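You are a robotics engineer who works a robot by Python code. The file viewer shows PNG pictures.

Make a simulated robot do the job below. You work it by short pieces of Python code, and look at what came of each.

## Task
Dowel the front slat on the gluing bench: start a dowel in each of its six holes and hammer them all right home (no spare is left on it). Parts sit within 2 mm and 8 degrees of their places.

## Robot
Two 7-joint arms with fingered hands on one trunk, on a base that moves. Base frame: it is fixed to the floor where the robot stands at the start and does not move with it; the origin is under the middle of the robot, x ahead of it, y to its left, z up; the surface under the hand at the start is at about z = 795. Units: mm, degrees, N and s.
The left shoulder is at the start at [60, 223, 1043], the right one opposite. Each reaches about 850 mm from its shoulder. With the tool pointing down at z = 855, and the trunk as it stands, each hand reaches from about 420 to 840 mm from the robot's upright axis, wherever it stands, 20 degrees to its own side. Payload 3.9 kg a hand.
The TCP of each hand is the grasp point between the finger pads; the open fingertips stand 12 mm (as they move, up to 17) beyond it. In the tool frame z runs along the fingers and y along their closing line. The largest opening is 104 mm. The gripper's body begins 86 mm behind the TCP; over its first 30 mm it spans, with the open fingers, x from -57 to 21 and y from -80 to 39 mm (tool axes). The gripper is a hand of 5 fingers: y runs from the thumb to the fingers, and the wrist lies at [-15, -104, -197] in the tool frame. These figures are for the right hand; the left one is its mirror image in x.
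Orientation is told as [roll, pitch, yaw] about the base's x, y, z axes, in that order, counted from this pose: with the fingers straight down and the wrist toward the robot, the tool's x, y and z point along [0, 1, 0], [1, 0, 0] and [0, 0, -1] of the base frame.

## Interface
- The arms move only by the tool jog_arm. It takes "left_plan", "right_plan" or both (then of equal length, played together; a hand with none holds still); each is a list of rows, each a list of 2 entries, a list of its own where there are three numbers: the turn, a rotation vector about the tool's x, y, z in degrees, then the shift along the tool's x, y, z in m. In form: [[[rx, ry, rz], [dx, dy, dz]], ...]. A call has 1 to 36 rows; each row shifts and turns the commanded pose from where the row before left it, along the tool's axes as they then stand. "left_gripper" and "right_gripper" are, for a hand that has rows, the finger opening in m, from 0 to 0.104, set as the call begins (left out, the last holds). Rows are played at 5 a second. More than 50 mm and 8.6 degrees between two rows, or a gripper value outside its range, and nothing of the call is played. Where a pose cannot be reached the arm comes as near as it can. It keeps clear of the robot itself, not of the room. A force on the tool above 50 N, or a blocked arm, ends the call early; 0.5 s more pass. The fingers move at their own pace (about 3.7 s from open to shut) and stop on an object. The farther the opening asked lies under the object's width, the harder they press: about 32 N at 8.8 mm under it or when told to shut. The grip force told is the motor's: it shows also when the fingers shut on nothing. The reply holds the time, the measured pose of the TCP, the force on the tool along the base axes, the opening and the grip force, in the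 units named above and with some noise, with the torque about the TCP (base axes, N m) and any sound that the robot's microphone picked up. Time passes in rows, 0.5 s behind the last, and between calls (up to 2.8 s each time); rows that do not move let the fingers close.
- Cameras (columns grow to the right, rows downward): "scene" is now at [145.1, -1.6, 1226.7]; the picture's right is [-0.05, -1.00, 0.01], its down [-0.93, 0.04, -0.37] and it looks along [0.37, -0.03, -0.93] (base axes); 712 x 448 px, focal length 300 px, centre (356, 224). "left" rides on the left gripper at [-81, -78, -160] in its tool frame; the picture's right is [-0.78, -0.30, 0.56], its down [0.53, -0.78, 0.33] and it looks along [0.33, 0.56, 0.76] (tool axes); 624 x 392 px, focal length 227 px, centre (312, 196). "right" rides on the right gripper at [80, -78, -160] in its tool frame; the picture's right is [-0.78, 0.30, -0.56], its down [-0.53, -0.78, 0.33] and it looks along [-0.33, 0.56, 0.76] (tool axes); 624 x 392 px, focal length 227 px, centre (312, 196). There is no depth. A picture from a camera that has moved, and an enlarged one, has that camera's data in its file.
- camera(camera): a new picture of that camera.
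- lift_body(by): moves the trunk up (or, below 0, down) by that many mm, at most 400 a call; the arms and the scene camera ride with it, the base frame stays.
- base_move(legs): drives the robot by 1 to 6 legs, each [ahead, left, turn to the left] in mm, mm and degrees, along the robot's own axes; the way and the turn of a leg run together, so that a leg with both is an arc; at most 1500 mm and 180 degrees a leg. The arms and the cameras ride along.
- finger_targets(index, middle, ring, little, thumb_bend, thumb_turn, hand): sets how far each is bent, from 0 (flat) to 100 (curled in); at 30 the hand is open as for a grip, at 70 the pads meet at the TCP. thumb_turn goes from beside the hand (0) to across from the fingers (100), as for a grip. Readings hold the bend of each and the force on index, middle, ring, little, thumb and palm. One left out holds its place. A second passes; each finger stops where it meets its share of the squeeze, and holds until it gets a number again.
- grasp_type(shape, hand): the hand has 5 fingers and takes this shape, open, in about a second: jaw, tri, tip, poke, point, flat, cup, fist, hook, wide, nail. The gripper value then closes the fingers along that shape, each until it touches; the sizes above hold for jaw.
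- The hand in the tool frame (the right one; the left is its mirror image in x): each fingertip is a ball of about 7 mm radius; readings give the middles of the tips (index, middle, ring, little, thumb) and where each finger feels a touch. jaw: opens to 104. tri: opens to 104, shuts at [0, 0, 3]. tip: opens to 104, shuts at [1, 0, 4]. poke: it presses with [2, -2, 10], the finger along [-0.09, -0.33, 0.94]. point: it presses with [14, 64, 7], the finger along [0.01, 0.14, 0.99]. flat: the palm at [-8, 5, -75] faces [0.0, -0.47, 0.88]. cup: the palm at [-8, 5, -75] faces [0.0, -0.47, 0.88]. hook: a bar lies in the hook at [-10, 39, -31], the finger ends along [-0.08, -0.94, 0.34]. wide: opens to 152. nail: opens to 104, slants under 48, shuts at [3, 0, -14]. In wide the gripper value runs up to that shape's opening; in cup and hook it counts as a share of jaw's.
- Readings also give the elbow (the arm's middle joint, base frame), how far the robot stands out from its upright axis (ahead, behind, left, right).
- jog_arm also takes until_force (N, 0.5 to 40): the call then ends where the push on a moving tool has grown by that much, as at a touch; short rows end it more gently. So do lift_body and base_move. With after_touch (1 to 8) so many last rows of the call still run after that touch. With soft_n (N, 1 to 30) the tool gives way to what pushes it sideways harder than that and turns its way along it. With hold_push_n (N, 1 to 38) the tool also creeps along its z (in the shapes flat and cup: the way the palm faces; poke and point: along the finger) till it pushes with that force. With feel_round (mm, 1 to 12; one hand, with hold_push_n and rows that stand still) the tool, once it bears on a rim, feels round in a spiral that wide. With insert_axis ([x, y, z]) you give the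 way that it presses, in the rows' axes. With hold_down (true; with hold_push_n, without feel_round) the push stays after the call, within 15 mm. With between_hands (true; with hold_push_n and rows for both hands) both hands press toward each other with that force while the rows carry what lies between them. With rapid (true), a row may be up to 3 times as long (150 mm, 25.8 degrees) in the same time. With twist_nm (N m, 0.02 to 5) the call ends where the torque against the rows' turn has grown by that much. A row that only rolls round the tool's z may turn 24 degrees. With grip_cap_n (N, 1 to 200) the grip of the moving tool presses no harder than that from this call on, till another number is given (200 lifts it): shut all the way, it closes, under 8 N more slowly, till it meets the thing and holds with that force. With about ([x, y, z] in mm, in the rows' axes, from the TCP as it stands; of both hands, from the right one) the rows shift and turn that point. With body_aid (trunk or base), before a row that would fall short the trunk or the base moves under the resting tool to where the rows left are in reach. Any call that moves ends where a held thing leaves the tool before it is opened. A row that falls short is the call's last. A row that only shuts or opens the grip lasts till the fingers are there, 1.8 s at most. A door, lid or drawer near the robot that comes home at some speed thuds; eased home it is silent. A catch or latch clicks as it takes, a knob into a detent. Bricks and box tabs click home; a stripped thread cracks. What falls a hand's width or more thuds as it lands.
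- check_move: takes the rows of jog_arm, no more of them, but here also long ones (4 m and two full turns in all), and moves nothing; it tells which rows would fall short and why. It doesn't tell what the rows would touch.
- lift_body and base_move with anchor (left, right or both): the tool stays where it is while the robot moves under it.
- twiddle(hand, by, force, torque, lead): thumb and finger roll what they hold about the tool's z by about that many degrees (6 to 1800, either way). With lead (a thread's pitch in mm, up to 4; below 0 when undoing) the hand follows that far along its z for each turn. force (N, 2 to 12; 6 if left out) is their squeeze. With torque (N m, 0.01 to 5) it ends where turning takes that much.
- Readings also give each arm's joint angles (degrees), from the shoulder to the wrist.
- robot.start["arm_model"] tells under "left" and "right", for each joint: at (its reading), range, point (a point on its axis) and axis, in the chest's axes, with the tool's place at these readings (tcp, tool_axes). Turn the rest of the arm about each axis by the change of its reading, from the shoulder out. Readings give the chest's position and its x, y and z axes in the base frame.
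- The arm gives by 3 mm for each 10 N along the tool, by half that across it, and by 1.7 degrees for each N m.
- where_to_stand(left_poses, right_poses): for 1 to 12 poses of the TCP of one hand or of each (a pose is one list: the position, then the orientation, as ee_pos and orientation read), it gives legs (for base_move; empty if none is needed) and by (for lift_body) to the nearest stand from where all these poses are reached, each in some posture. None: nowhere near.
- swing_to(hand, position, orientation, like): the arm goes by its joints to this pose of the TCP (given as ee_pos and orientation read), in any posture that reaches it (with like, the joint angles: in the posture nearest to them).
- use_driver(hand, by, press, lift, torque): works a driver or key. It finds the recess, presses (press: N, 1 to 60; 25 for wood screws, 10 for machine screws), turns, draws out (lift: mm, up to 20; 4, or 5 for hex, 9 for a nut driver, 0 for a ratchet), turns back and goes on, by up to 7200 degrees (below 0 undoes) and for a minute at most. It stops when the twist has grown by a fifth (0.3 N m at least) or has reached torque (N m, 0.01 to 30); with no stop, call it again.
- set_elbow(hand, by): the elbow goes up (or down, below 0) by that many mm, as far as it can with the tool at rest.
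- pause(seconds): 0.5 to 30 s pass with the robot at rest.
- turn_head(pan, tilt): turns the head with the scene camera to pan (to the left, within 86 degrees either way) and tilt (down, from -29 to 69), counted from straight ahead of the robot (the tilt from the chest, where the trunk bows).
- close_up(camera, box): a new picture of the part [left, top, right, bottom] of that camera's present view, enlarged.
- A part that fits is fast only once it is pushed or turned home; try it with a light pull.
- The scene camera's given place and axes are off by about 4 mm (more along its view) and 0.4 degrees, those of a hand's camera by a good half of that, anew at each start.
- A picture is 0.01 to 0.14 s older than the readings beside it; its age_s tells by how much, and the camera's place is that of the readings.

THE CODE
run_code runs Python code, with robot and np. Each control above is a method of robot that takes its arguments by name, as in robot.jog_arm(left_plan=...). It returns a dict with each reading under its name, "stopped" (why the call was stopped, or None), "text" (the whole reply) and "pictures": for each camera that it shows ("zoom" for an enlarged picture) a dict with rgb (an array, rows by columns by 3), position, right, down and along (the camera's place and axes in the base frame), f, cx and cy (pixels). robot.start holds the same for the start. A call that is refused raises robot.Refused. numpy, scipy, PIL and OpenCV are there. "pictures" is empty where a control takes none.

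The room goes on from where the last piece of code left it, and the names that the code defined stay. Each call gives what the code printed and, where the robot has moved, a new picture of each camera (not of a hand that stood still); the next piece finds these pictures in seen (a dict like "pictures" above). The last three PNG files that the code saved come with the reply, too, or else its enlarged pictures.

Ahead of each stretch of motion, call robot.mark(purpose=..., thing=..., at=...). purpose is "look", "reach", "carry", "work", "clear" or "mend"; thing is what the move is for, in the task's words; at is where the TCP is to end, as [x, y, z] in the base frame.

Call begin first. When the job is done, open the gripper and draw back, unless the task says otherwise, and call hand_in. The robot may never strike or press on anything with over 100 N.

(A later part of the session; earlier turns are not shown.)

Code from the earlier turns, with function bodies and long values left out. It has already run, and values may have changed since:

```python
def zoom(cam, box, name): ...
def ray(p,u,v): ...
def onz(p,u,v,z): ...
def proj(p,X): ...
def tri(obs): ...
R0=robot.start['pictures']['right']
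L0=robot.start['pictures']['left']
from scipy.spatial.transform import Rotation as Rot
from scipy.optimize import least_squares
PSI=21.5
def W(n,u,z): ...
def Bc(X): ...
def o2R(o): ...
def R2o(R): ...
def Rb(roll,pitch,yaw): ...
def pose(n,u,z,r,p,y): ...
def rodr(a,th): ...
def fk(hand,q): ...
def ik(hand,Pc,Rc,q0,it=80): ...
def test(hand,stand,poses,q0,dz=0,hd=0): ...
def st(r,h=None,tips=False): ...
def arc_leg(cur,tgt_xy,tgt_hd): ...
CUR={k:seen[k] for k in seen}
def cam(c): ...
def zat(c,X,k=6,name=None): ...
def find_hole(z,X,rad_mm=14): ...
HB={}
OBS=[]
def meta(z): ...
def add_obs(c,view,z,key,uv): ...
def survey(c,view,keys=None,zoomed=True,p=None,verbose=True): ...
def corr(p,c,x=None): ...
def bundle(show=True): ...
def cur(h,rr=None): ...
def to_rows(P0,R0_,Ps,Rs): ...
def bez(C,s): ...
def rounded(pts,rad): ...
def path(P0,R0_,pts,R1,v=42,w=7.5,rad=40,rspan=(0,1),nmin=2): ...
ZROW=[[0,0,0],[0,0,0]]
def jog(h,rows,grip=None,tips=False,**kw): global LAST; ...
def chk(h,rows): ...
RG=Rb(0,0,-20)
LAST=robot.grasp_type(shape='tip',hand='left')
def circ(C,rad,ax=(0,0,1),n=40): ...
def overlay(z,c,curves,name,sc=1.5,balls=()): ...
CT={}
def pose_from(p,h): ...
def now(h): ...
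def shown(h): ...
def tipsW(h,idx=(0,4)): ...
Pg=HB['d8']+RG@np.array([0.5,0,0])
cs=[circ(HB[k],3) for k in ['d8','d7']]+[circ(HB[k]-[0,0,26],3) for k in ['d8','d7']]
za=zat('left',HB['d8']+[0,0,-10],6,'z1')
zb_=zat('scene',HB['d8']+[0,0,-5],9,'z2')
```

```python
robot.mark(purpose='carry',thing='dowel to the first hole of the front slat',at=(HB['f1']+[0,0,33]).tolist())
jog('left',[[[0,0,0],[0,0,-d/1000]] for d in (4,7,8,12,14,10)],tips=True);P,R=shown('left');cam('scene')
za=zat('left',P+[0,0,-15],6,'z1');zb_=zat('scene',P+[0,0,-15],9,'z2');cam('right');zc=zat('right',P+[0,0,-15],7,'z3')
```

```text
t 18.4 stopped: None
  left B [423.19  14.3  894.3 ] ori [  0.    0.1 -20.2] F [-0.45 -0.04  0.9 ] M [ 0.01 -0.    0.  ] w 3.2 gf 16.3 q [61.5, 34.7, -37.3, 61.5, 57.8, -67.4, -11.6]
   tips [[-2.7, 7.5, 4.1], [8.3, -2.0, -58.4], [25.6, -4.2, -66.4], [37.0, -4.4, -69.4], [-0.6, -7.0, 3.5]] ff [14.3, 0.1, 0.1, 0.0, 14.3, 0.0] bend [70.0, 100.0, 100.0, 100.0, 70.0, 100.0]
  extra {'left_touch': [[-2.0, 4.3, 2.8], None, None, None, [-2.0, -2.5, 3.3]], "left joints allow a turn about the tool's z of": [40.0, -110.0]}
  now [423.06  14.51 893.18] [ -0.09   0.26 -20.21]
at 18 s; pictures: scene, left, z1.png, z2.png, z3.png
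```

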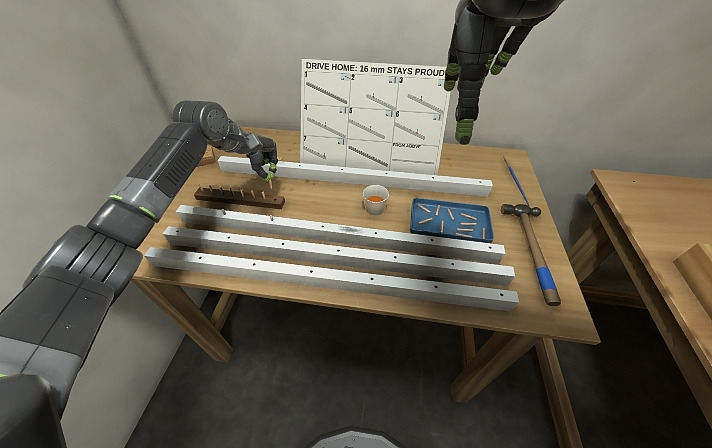

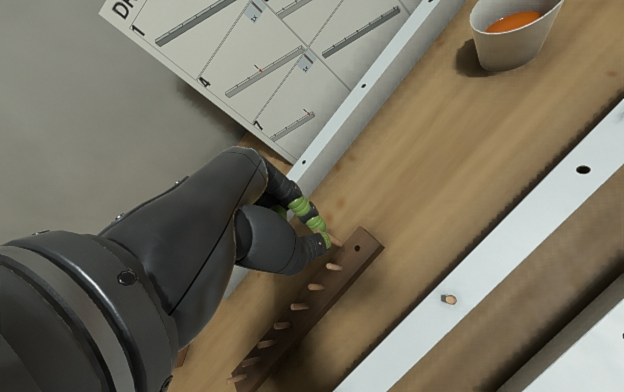

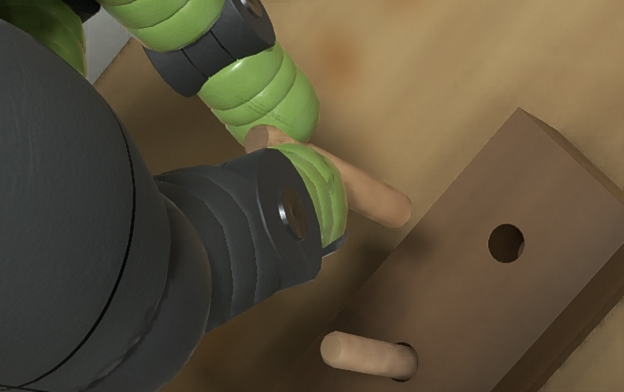

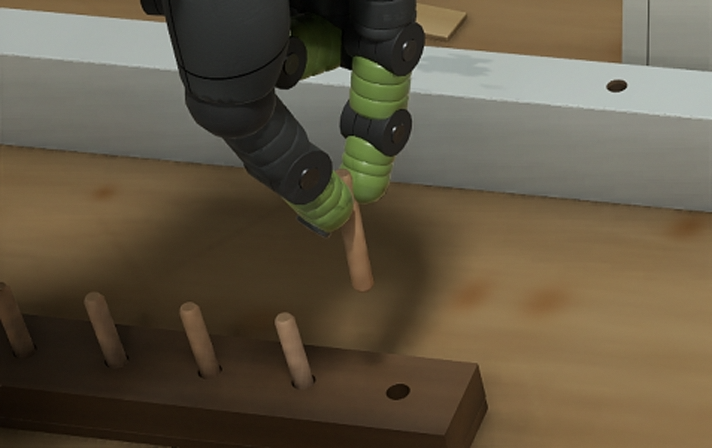

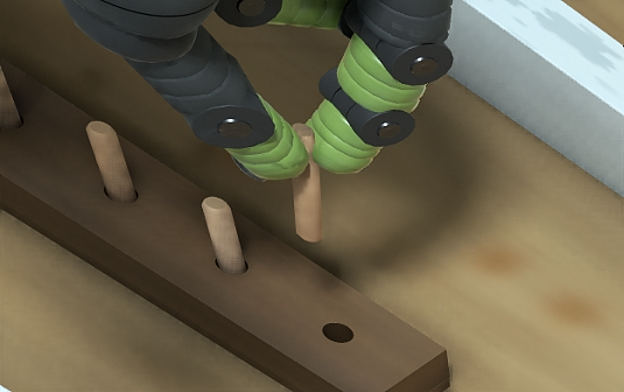

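```python
def dowel_axis(views,h='left',pose=None):
    P,R=pose or now(h)
    T,e1=tri([(corr(z,z['cam']),*t) for z,t,b in views]);Bm,e2=tri([(corr(z,z['cam']),*b) for z,t,b in views])
    N=[]
    for z,t,b in views:
        q=corr(z,z['cam']);n=np.cross(ray(q,*t)[1],ray(q,*b)[1]);N.append(n/np.linalg.norm(n))
    a=np.linalg.svd(np.array(N))[2][-1];a*=np.sign(a@(Bm-T))
    print('top',R.T@(T-P),e1,'bot',R.T@(Bm-P),e2,'len',np.linalg.norm(Bm-T),'axis tool',np.degrees(R.T@a),np.degrees(R.T@(Bm-T)/np.linalg.norm(Bm-T)),'res',np.degrees(np.array(N)@a))
    return R.T@(Bm-P),R.T@a
bt,at=dowel_axis([(za,(257,140),(398,211)),(zb_,(344,174),(363,285)),(zc,(302,128),(310,235))])
HB['r8']=HB['d8']-[0,0,26]
add_obs('left','L4',za,'r8',(506.5,243.5));add_obs('scene','S4',zb_,'r8',(398,391.5));add_obs('right','R4',zc,'r8',(338,332.5))
add_obs('left','L4',za,'d7',(332,349.5));add_obs('scene','S4',zb_,'d7',(285.5,317.5));add_obs('right','R4',zc,'d7',(214.5,203.5));add_obs('right','R4',zc,'d6',(98,127.5));add_obs('scene','S4',zb_,'d6',(94.5,297.5))
bundle();print(Bc(HB['r8']))
```

```text
top [-0.87  1.15 -3.66] [0.28, 0.26, 0.33] bot [-1.39 -2.64 34.69] [0.23, 0.6, 0.45] len 38.53628068256991 axis tool [ 1.36 -3.83 57.15] [-0.77 -5.64 57.01] res [ 0.41 -0.6   0.2 ]
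rms 2.634835306126386 outl [('S4', 'd6', [41.2, 3.1])]
{'scene': array([ 1.7 , -0.86, -2.93,  0.01,  0.05, -0.33]), 'left': array([-1.77,  2.87,  0.77, -0.05,  0.15,  0.01]), 'right': array([ 0.01,  1.01,  2.51, -0.17, -0.  , -0.27])}
d1 [421.16 221.86 841.24] [0.93 1.04 1.55]
d2 [421.23 192.22 841.24] [0.9  1.   1.55]
d3 [421.25 162.5  841.23] [0.85 0.95 1.55]
d4 [421.34 132.6  841.22] [0.84 0.93 1.55]
d5 [421.64 102.75 841.2 ] [0.81 0.9  1.54]
d6 [421.54  72.91 841.24] [0.78 0.87 1.54]
d7 [421.37  42.71 841.17] [0.76 0.85 1.54]
d8 [421.56  12.71 841.22] [0.73 0.83 1.54]
f1 [197.07 104.05 835.55] [0.75 0.76 1.4 ]
f2 [198.11 -20.16 835.55] [0.63 0.65 1.4 ]
f3 [ 199.32 -147.19  835.56] [0.56 0.56 1.4 ]
f4 [ 200.5  -276.33  835.56] [0.55 0.55 1.4 ]
f5 [ 201.66 -407.34  835.55] [0.62 0.6  1.4 ]
f6 [ 202.98 -536.42  835.55] [0.79 0.71 1.4 ]
[421.64  13.05 814.42]
at 18 s; pictures: none, as the robot has not moved
```

```python
for o in OBS:
    if o['view']=='S4' and o['key']=='d6': o['key']='d5'
def upright(Rn,a):
    a=np.array(a)/np.linalg.norm(a);v=np.cross(a,[0,0,1.]);s=np.linalg.norm(v)
    return Rn@Rot.from_rotvec(v/max(s,1e-9)*np.arcsin(s)).as_matrix()
at=np.array([0.005,-0.078,1]);bt=np.array([-1.0,-2.4,35.5])
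Rh=upright(Rb(0,0,-20),at);Ph=HB['f1']+[0,0,9]-Rh@bt
print(Bc(Ph),R2o(Rh)-[0,0,PSI])
P,R=now('left')
rows=path(P,R,[W(380,30,918),np.r_[Ph[:2],918],Ph],Rh,v=32,rad=35,rspan=(0,.8))
jog('left',rows,tips=True);P,R=shown('left')
def look3(X,ks=(6,9,7)):
    out=[]
    for c,k,nm in zip(['left','scene','right'],ks,['z1','z2','z3']):
        cam(c);out.append(zat(c,X,k,nm))
    return out
za,zb_,zc=look3(HB['f1']+[0,0,20])
```

```text
[197.13 105.28 880.12] [ -0.29  -4.46 -19.99]
t 20.9 stopped: None
  left B [196.31 104.1  877.7 ] ori [ -0.3  -4.7 -19.9] F [-0.89 -0.08  0.2 ] M [-0.    0.02  0.  ] w 3.2 gf 16.1 q [8.5, 87.9, -21.5, 110.2, 81.2, -34.3, 2.0]
   tips [[-2.7, 7.5, 4.1], [8.3, -2.0, -58.4], [25.6, -4.2, -66.4], [37.0, -4.4, -69.4], [-2.2, -6.8, 3.6]] ff [14.0, 0.0, 0.0, 0.1, 13.9, 0.1] bend [70.0, 100.0, 100.0, 100.0, 70.0, 100.0]
  extra {'left_touch': [[-3.0, 3.9, 2.8], None, None, None, [-2.0, -1.7, 2.8]], "left joints allow a turn about the tool's z of": [170.0, -160.0]}
  now [196.7  103.71 879.1 ] [ -0.33  -4.64 -19.7 ]
at 21 s; pictures: scene, left, z1.png, z2.png, z3.png
```

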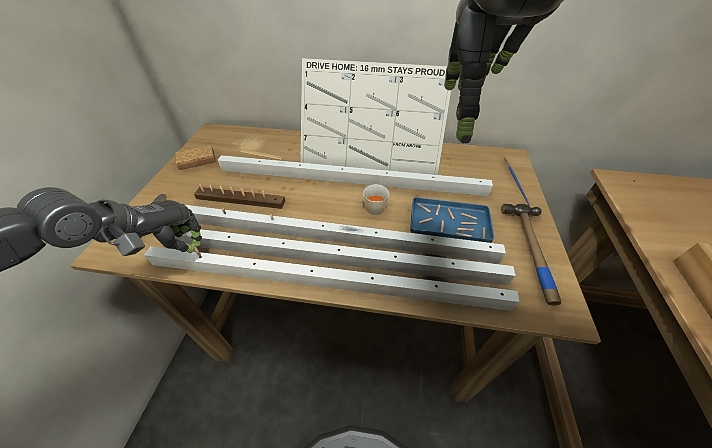

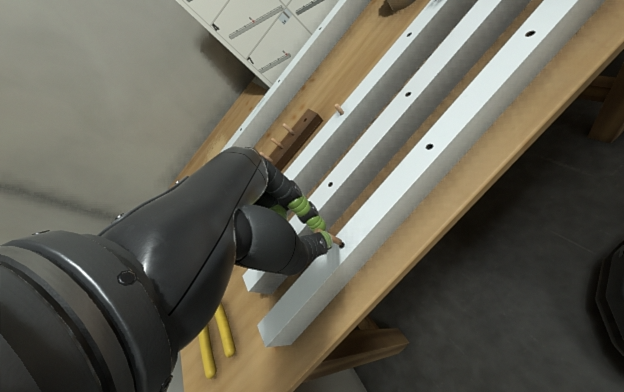

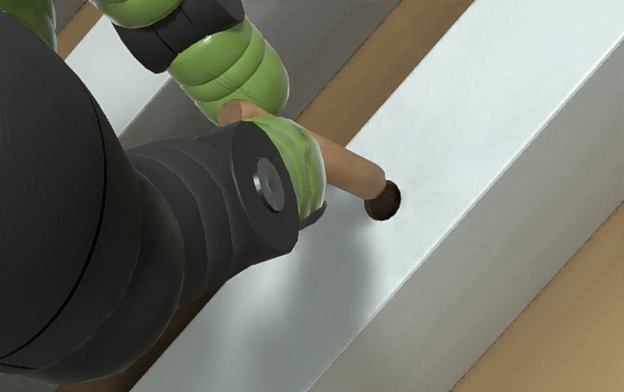

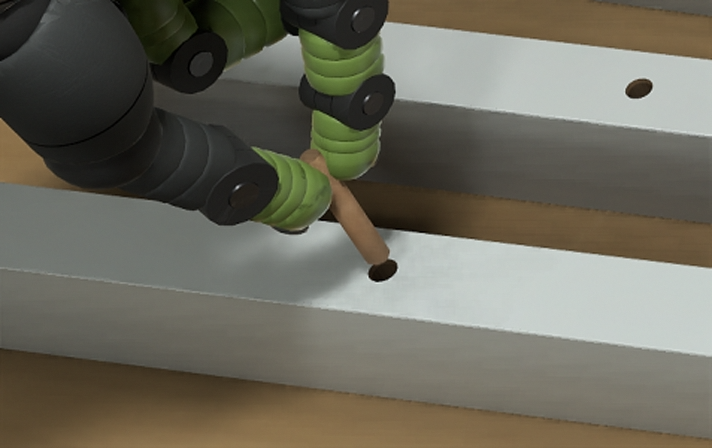

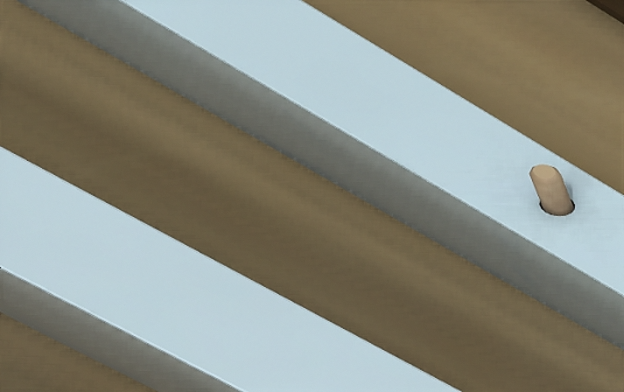

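```python
survey('left','L5',keys=['f2','f3','s2','s3','t3'])
add_obs('left','L5',za,'f1',(382.5,200));add_obs('scene','S5',zb_,'f1',(382.5,270));add_obs('scene','S5',zb_,'s2',(639,88.5))
bundle()
def cyl(Bt,a,c,z,L=40,r=3):
    a=np.array(a)/np.linalg.norm(a);s=np.cross(a,Bt-corr(z,c)['position']);s*=r/np.linalg.norm(s)
    return [circ(Bt,r-.8,a),circ(Bt-a*1,r,a),circ(Bt-a*L,r-.8,a),np.array([Bt-a+s,Bt-a*(L-1)+s]),np.array([Bt-a-s,Bt-a*(L-1)-s])]
def show_dowel(Bt,a,hole,cams=('left','scene'),ks={'left':12,'scene':18,'right':16}):
    out=[]
    for c,nm in zip(cams,['z1','z2','z3']):
        z=zat(c,proj(corr(CUR[c],c),Bt-a*14),ks[c]);out.append(z)
        overlay(z,c,cyl(Bt,a,c,z)+[circ(hole,3.3)],nm)
    return out
P,R=now('left');Bt=P+R@bt;a=R@at/np.linalg.norm(at);print(Bc(Bt-HB['f1']))
zs=show_dowel(Bt,a,HB['f1'])
```

```text
left L5 {'f2': (200.2, -24.6), 'f3': (201.2, -152.1), 's2': (263.9, 62.9), 's3': (264.2, -68.9), 't3': (330.3, -146.2)}
rms 0.2590674574138361 outl []
{'scene': array([ 1.79, -1.04, -3.17,  0.04,  0.04, -0.34]), 'left': array([-1.68,  3.28,  0.32,  0.02,  0.12, -0.05]), 'right': array([ 0.08,  0.91,  2.14, -0.16,  0.02, -0.29])}
d1 [420.95 221.47 841.86] [0.87 0.94 1.46]
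d2 [421.04 191.87 841.85] [0.85 0.9  1.46]
d3 [421.05 162.17 841.85] [0.8  0.86 1.46]
d4 [421.17 132.3  841.83] [0.79 0.84 1.46]
d5 [421.45 102.45 841.81] [0.77 0.81 1.46]
d6 [421.28  72.53 841.82] [0.75 0.78 1.46]
d7 [421.19  42.55 841.82] [0.72 0.75 1.45]
d8 [421.35  12.5  841.84] [0.7  0.74 1.45]
f1 [197.08 103.59 836.27] [0.65 0.67 1.32]
f2 [198.11 -20.49 836.28] [0.58 0.59 1.32]
f3 [ 199.29 -147.42  836.28] [0.53 0.53 1.32]
f4 [ 200.53 -276.42  836.27] [0.54 0.53 1.32]
f5 [ 201.72 -407.39  836.27] [0.6  0.58 1.32]
f6 [ 203.08 -536.42  836.26] [0.77 0.7  1.32]
[-0.34 -1.17  7.26]
at 21 s; pictures: z1.png, z2.png
```

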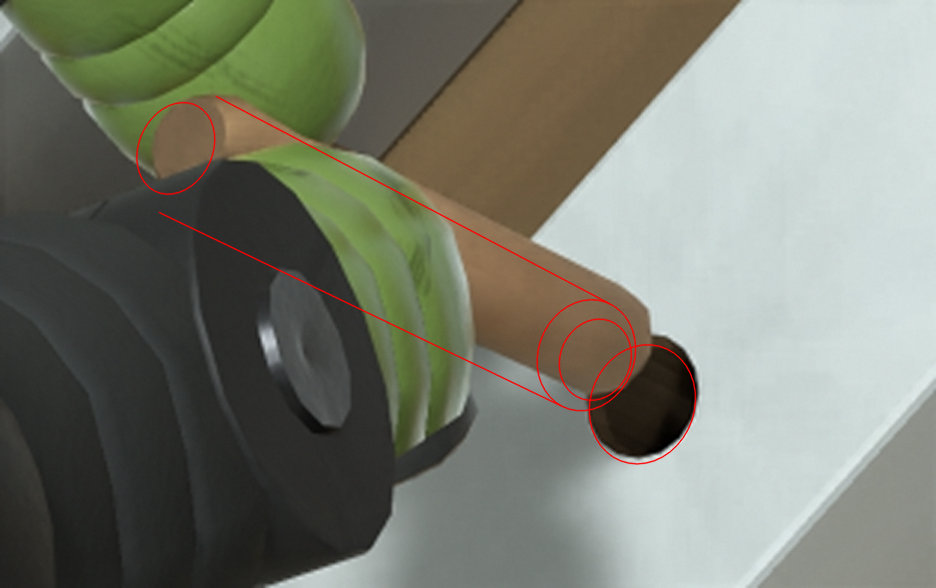

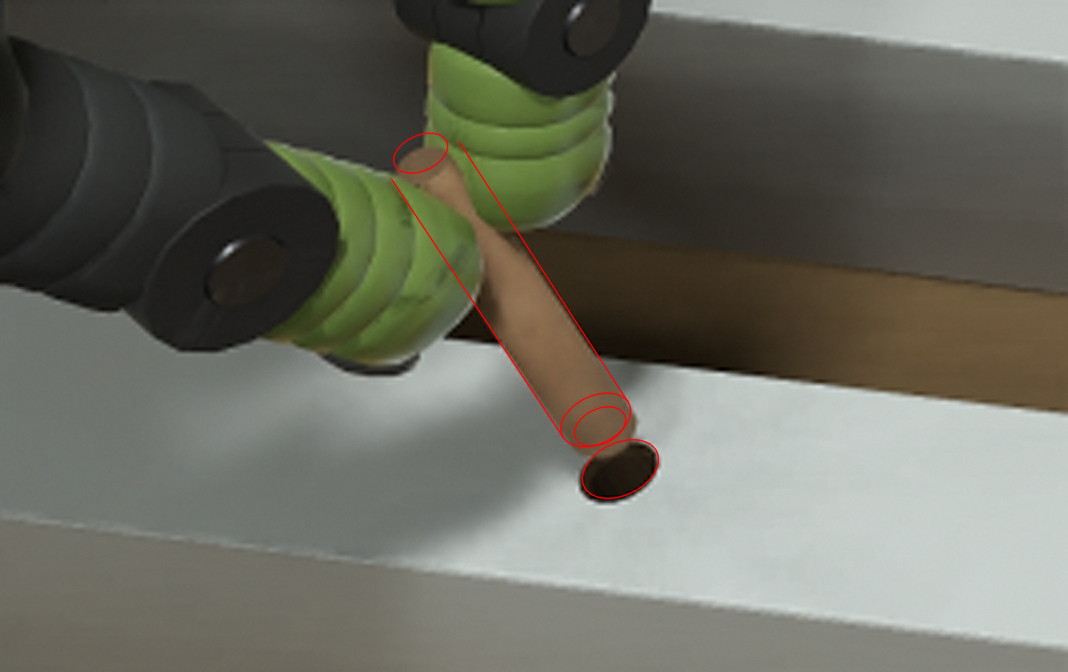

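```python
def rel_fit(zs,picks,hole,Bt0,a0,sc=1.5,L=40):
    # picks: per view (top,bottom,hole) in overlay pixels
    def res(x):
        Bt=x[:3];a=np.r_[x[3:5],-1];a/=np.linalg.norm(a);e=[]
        for z,(t,b,hh) in zip(zs,picks):
            q=corr(z,z['cam']);s=z['f']/((hole-q['position'])@q['along'])
            off=np.zeros(2) if hh is None else np.array(hh)/sc-proj(q,hole)
            if b is not None: e+=list((proj(q,Bt)+off-np.array(b)/sc)/s/0.2)
            if t is not None: e+=list((proj(q,Bt-a*L)+off-np.array(t)/sc)/s/0.25)
        return np.r_[e,(Bt-Bt0)/2.5,(Bt-a*32-(Bt0-a0*32))/[1,1,2]]
    s=least_squares(res,np.r_[Bt0,a0[:2]]);a=np.r_[s.x[3:5],-1];a/=np.linalg.norm(a)
    print('tip-hole',Bc(s.x[:3]-hole),'lean deg (n,u)',np.degrees(Bc(a)[:2]),'res',s.fun,'sd',np.sqrt(np.diag(np.linalg.inv(s.jac.T@s.jac)))*[1,1,1,57,57])
    return s.x[:3],a
Bt2,a2=rel_fit(zs,[((189,143),(612,344),(644,397)),((424,166),(606,437),(619,471))],HB['f1'],Bt,a)
print(R.T@(Bt2-P),R.T@(Bt2-40*a2-P))
zs=show_dowel(Bt2,a2,HB['f1'])
```

```text
tip-hole [-0.58 -1.93  6.73] lean deg (n,u) [ 0.34 -0.69] res [ 0.48  1.04  0.82  0.27  0.56 -0.91 -0.35 -1.16  0.02 -0.31 -0.21 -0.17 -0.52 -0.26] sd [0.19 0.28 0.37 0.32 0.36]
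[-1.78 -2.42 36.03] [-1.64  0.43 -3.87]
at 21 s; pictures: z1.png, z2.png
```

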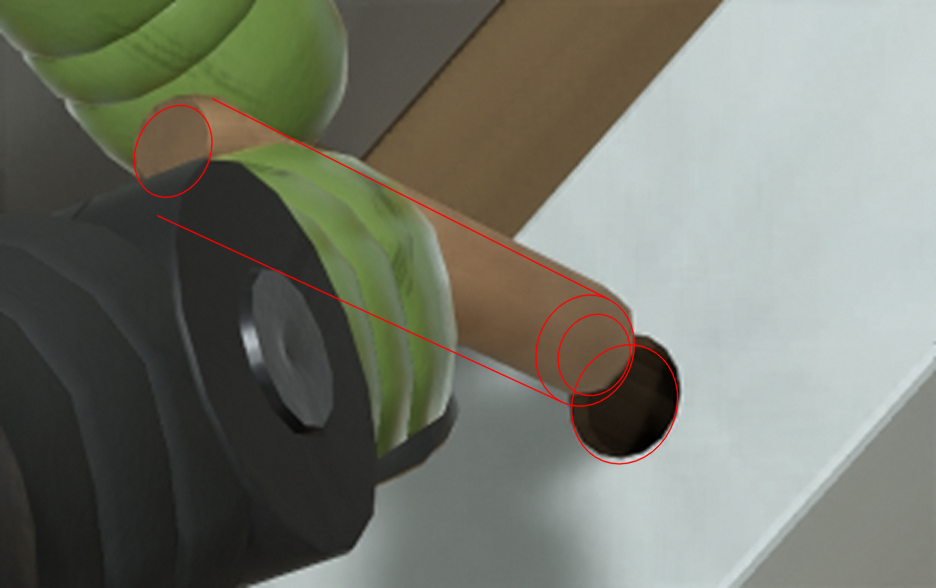

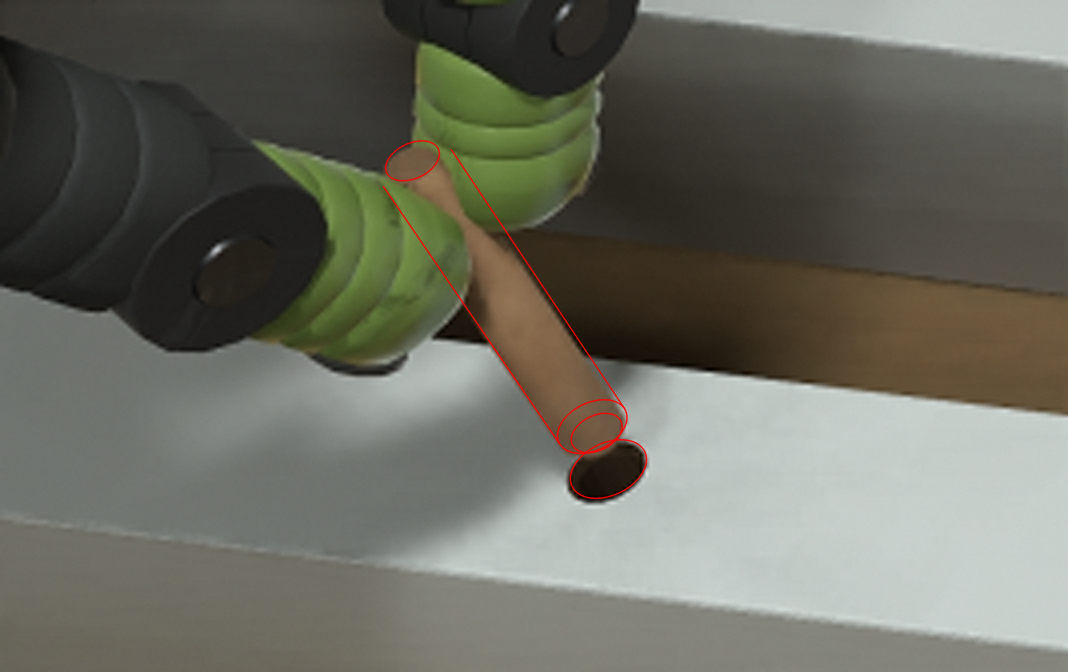

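```python
def wrows(h,ds,R=None):
    R=now(h)[1] if R is None else R
    return [[[0,0,0],(R.T@np.array(d,float)/1000).tolist()] for d in ds]
bt=R.T@(Bt2-P);at=R.T@a2
d=HB['f1']+[0,0,2]-Bt2
jog('left',wrows('left',[d*.6,d*.4]));P,R=shown('left');cam('scene')
Bt=P+R@bt;a=R@at;print(Bc(Bt-HB['f1']))
zs=show_dowel(Bt,a,HB['f1'])
```

```text
t 21.8 stopped: None
  left B [195.63 106.19 874.6 ] ori [ -0.2  -4.7 -19.9] F [ 0.32 -0.56  0.4 ] M [-0.01  0.02 -0.02] w 3.2 gf 15.9 q [8.2, 87.5, -21.8, 109.6, 81.2, -33.8, 1.4]
  extra {'left_touch': [[-3.2, 4.3, 3.6], None, None, None, [-1.5, -1.7, 2.8]], "left joints allow a turn about the tool's z of": [170.0, 0.0]}
  now [197.11 105.29 874.22] [ -0.36  -4.61 -19.88]
[-0.2  -0.35  1.85]
at 22 s; pictures: scene, left, z1.png, z2.png
```

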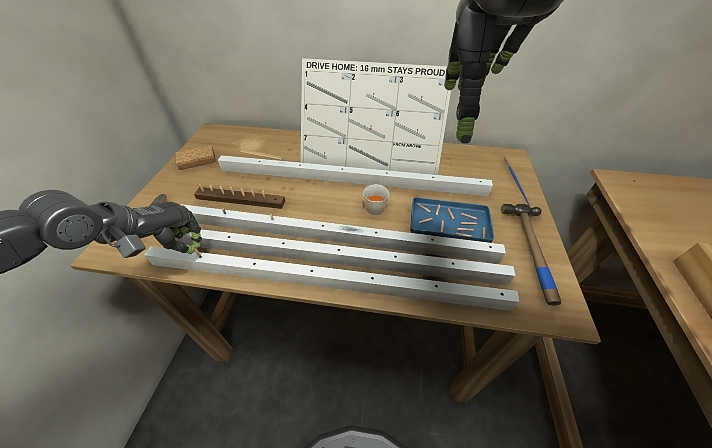

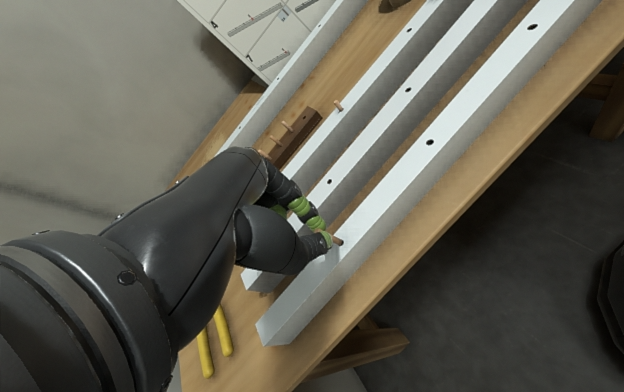

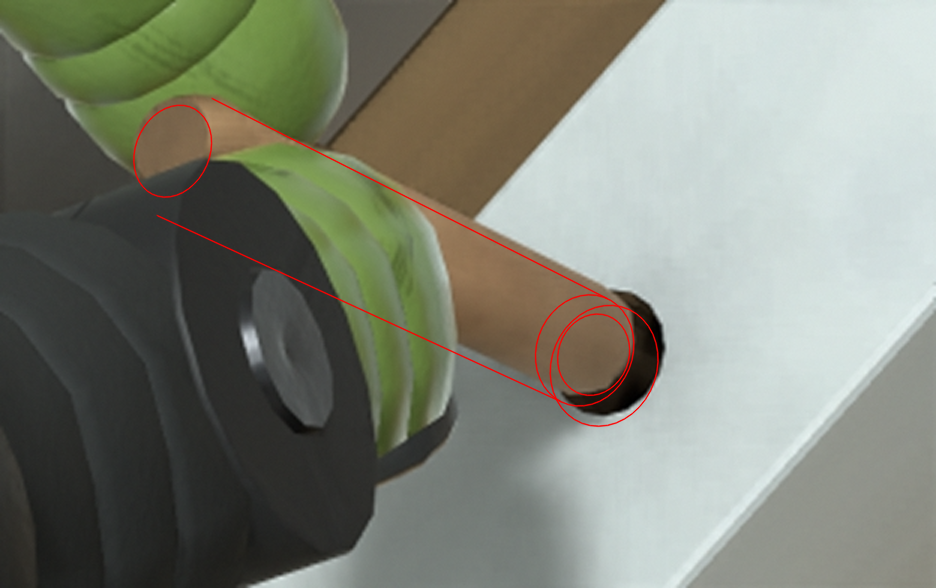

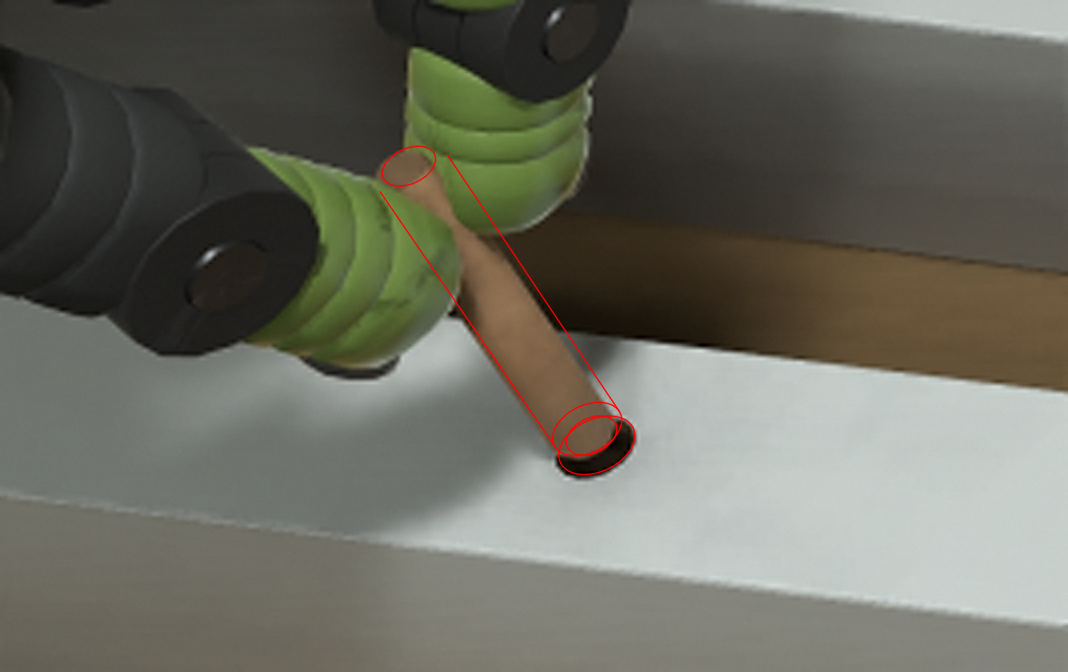

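```python
robot.mark(purpose='work',thing='start the dowel in the first hole',at=(P+[0,0,-12]).tolist())
jog('left',wrows('left',[[0,0,-2]]*9),until_force=6,tips=True);P,R=shown('left');cam('scene')
Bt=P+R@bt;a=R@at;print(Bc(Bt-HB['f1']))
zs=show_dowel(Bt,a,HB['f1'])
```

```text
t 23.9 stopped: None
  left B [196.76 106.07 856.7 ] ori [ -0.2  -4.7 -19.9] F [-0.09  0.04  0.3 ] M [-0.01 -0.02  0.  ] w 3.2 gf 15.9 q [7.9, 84.9, -22.7, 108.4, 78.7, -33.5, 1.1]
   tips [[-2.7, 7.5, 4.1], [8.3, -2.0, -58.4], [25.6, -4.2, -66.4], [37.0, -4.4, -69.4], [-2.2, -6.8, 3.6]] ff [14.0, 0.0, 0.1, 0.0, 13.9, 0.0] bend [70.0, 100.0, 100.0, 100.0, 70.0, 100.0]
  extra {'left_touch': [[-2.6, 4.3, 3.5], None, None, None, [-1.4, -2.0, 3.8]], "left joints allow a turn about the tool's z of": [170.0, 0.0]}
  now [197.41 105.45 855.44] [ -0.39  -4.59 -19.79]
[  0.08  -0.21 -16.93]
at 24 s; pictures: scene, left, z1.png, z2.png
```

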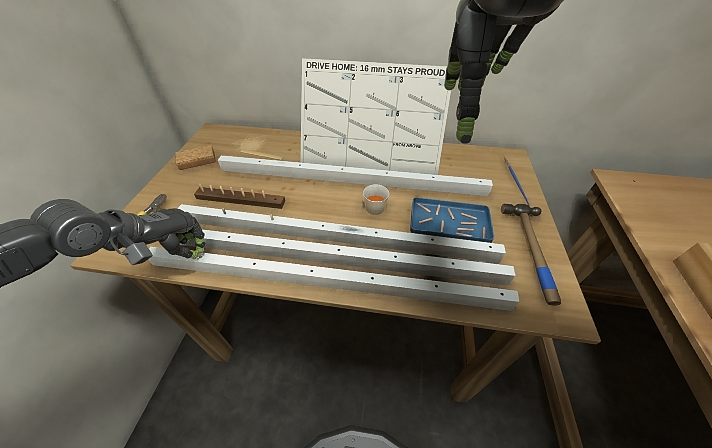

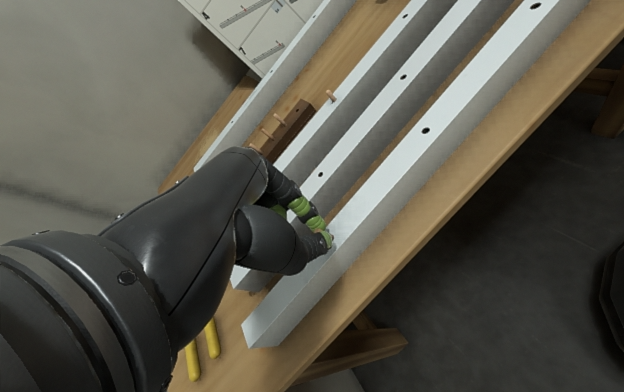

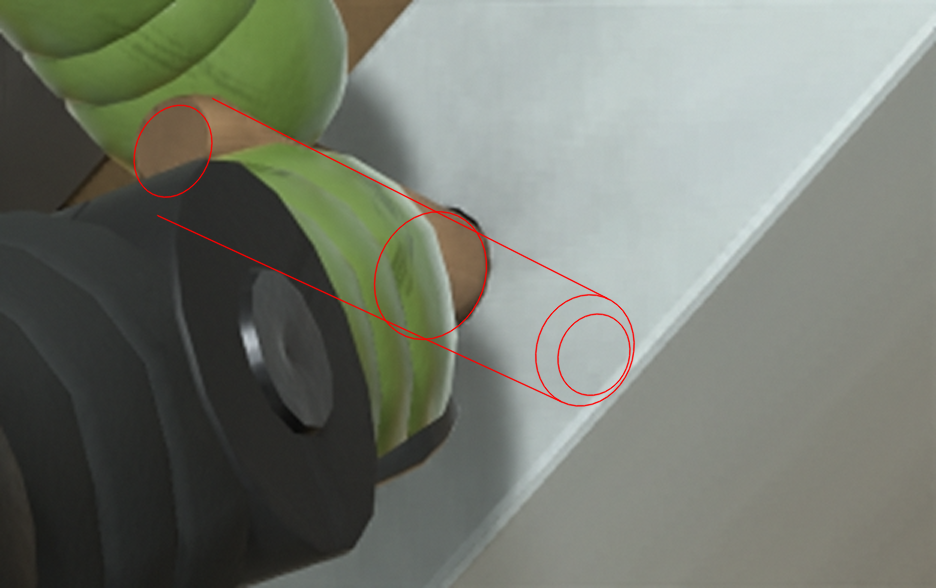

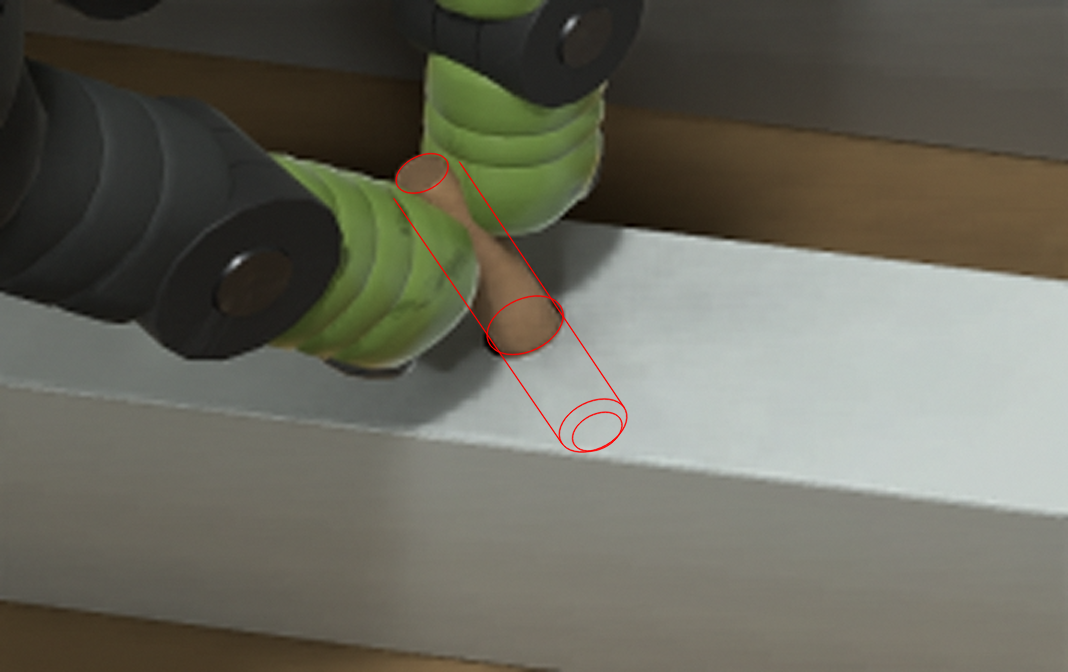

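```python
jog('left',wrows('left',[[0,0,-1.25]]*4),until_force=6,tips=True);P,R=shown('left');cam('scene')
Bt=P+R@bt;a=R@at;print(Bc(Bt-HB['f1']))
zs=show_dowel(Bt,a,HB['f1'])
```

```text
t 24.9 stopped: None
  left B [196.69 105.34 851.5 ] ori [ -0.2  -4.7 -19.9] F [ 0.12 -0.8   0.8 ] M [-0.01  0.    0.  ] w 3.2 gf 16.5 q [7.6, 84.5, -22.9, 108.1, 78.4, -33.1, 0.9]
   tips [[-2.7, 7.5, 4.1], [8.3, -2.0, -58.4], [25.6, -4.2, -66.4], [37.0, -4.4, -69.4], [-2.2, -6.8, 3.6]] ff [14.0, 0.1, 0.0, 0.0, 14.1, 0.0] bend [70.0, 100.0, 100.0, 100.0, 70.0, 100.0]
  extra {'left_touch': [[-2.6, 3.1, 3.2], None, None, None, [-1.7, -2.3, 3.4]], "left joints allow a turn about the tool's z of": [170.0, 0.0]}
  now [197.34 105.72 850.19] [ -0.4   -4.69 -19.7 ]
[  0.08   0.03 -22.17]
at 25 s; pictures: scene, left, z1.png, z2.png
```

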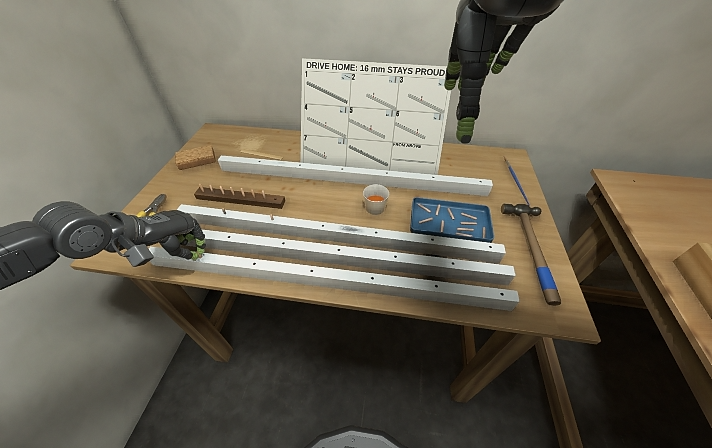

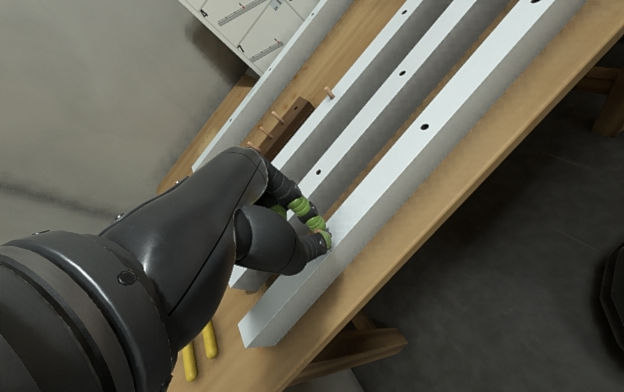

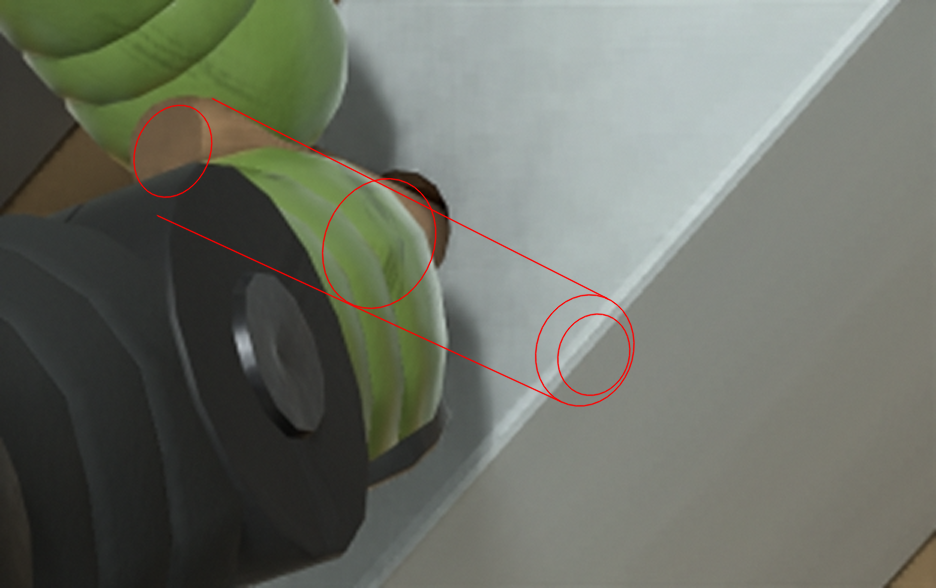

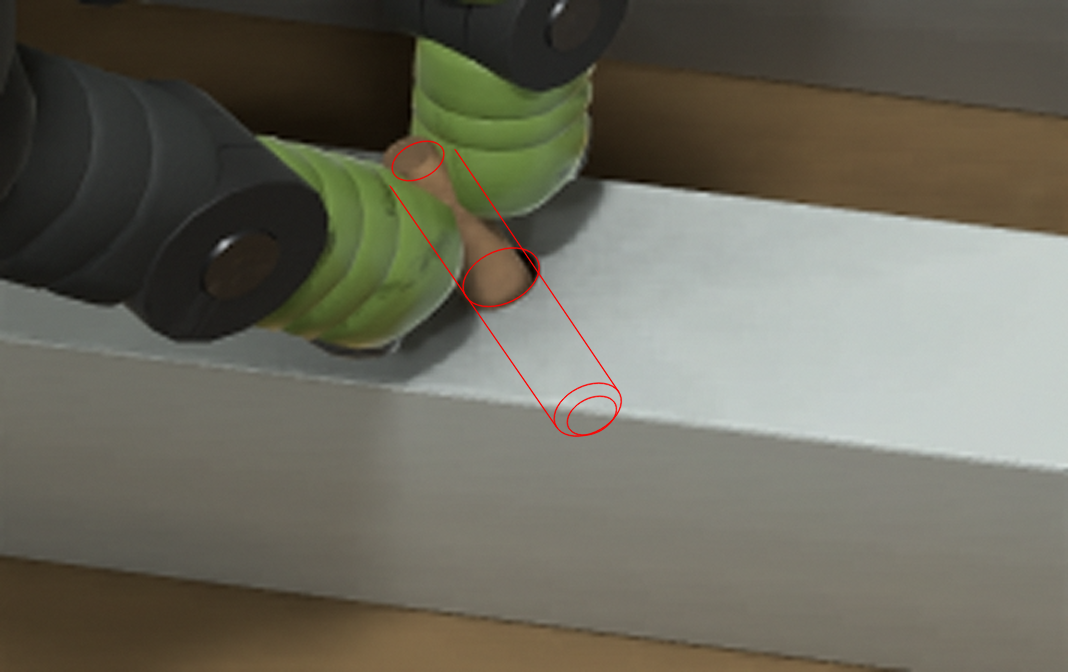

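```python
robot.mark(purpose='clear',thing='dowel in the first hole',at=(P+[0,0,35]).tolist())
jog('left',[ZROW],grip=18,tips=True)
jog('left',wrows('left',[[0,0,6],[0,0,14],[0,0,15]]),tips=True);P,R=shown('left');cam('scene')
def show_h(hole,hs=(16,),cams=('left','scene'),ks={'left':12,'scene':18,'right':16},names=('z1','z2','z3')):
    out=[]
    for c,nm in zip(cams,names):
        z=zat(c,proj(corr(CUR[c],c),hole+[0,0,10]),ks[c]);out.append(z)
        overlay(z,c,[circ(hole,3.5)]+[circ(hole+[0,0,h],2.3) for h in hs],nm)
    return out
zs=show_h(HB['f1'])
```

```text
t 26.5 stopped: None
  left B [196.67 105.56 851.5 ] ori [ -0.2  -4.7 -19.9] F [ 0.15 -0.17 -0.6 ] M [0.01 0.03 0.02] w 17.6 gf 0.1 q [7.6, 84.5, -22.9, 108.1, 78.4, -33.1, 0.9]
   tips [[0.2, 16.0, 4.3], [8.1, -3.2, -51.2], [25.1, -6.3, -56.8], [37.0, -7.6, -63.0], [-1.0, -16.7, 3.0]] ff [0.0, 0.0, 0.0, 0.0, 0.0, 0.1] bend [62.0, 95.0, 96.0, 97.0, 63.0, 100.0]
  extra {'left_mean force': [0.06, -0.1, 0.17], 'right_mean force': [0.05, 0.01, -0.16], "left joints allow a turn about the tool's z of": [170.0, 0.0]}
t 27.9 stopped: None
  left B [196.45 106.08 885.1 ] ori [ -0.2  -4.7 -19.9] F [ 0.04  0.09 -0.1 ] M [ 0.01 -0.01  0.  ] w 17.7 gf 0.0 q [8.7, 88.8, -21.2, 110.2, 82.6, -34.6, 1.4]
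   tips [[0.2, 16.0, 4.3], [7.6, -4.0, -47.5], [25.3, -6.6, -55.9], [37.5, -9.1, -62.4], [-1.0, -16.7, 3.0]] ff [0.0, 0.0, 0.1, 0.0, 0.0, 0.1] bend [62.0, 93.0, 95.0, 96.0, 63.0, 100.0]
  extra {"left joints allow a turn about the tool's z of": [170.0, -160.0]}
  now [197.69 105.33 886.08] [ -0.37  -4.53 -19.76]
at 28 s; pictures: scene, left, z1.png, z2.png
```

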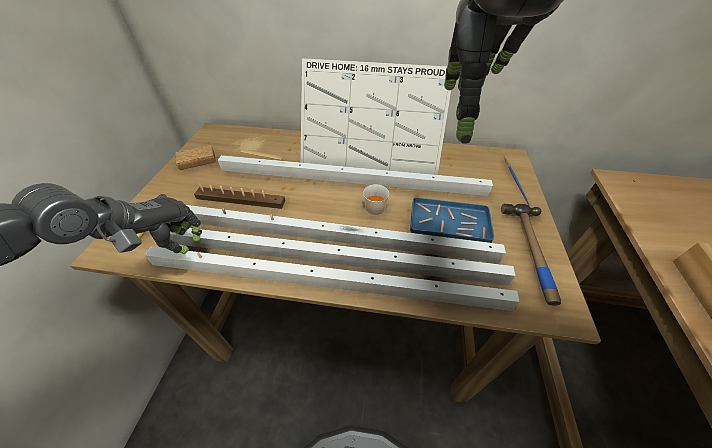

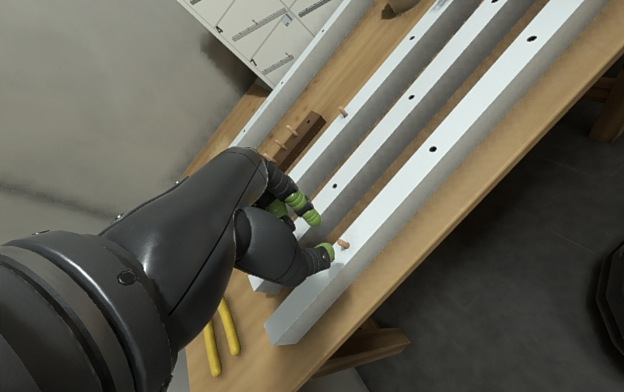

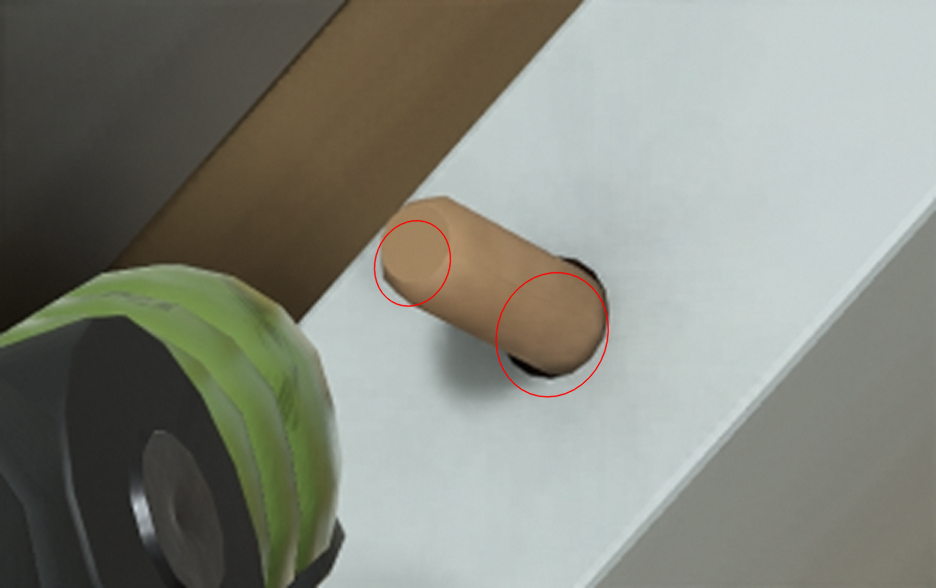

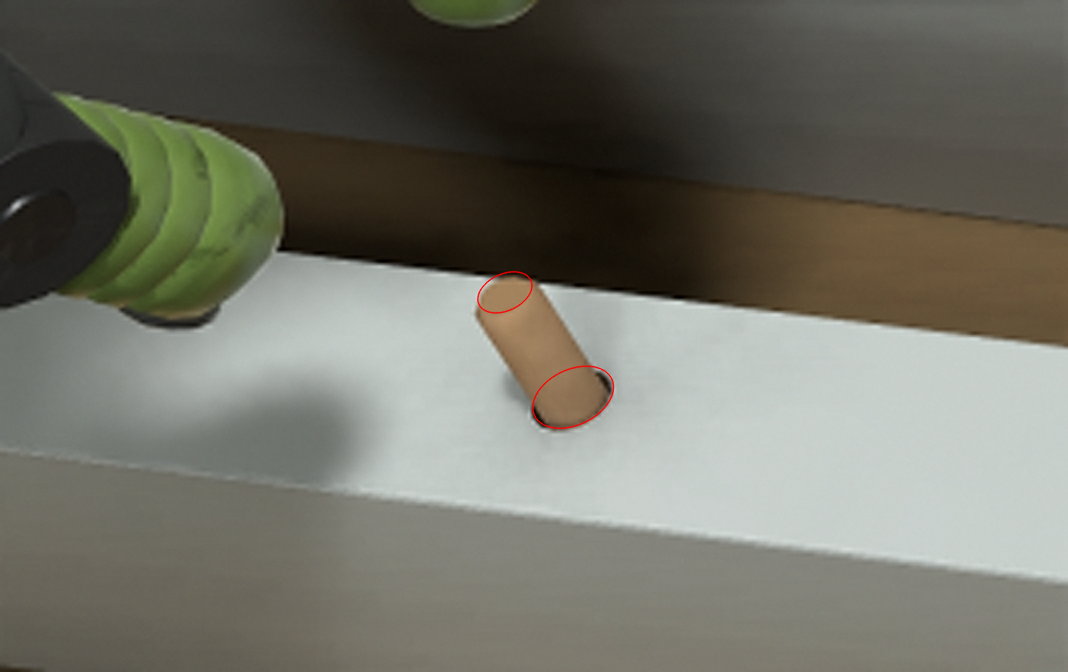

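```python
cam('right')
Xt=W(415,-470,800)
ztr=zat('right',Xt,6,'z1');zts=zat('scene',Xt,7,'z2')
zsh=zat('scene',(374,114),3.9,'z3')
```

```text
at 28 s; pictures: z1.png, z2.png, z3.png
```

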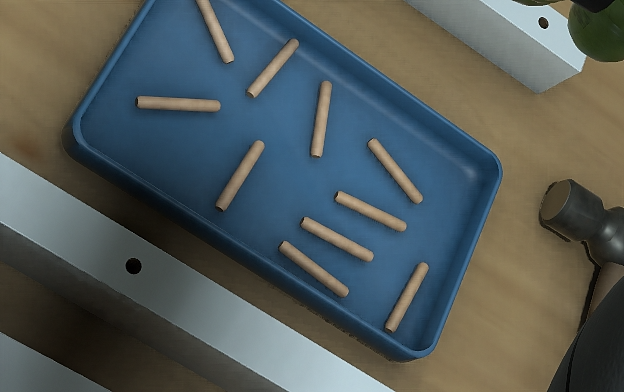

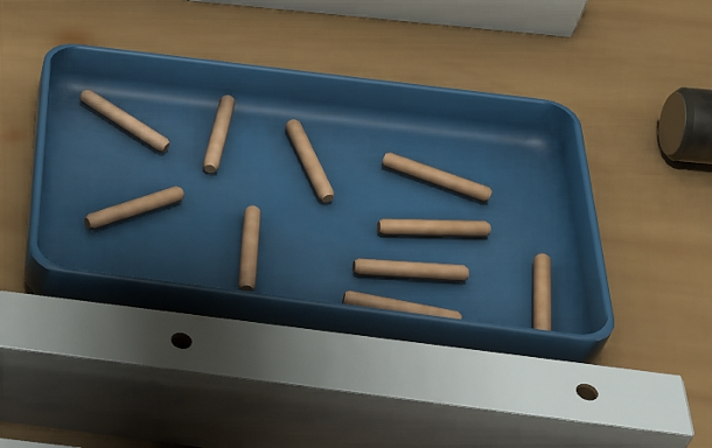

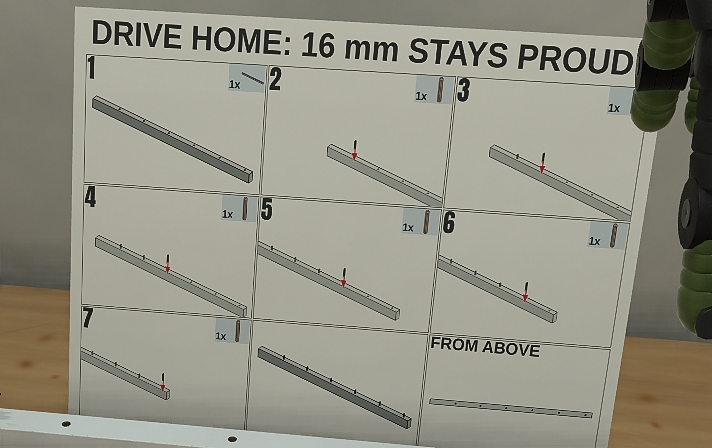

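```python
HB['t2']=W(329.5,-14,HB['f1'][2])
zs=show_h(HB['t2'],cams=('left','scene','right'))
```

```text
at 28 s; pictures: z1.png, z2.png, z3.png
```

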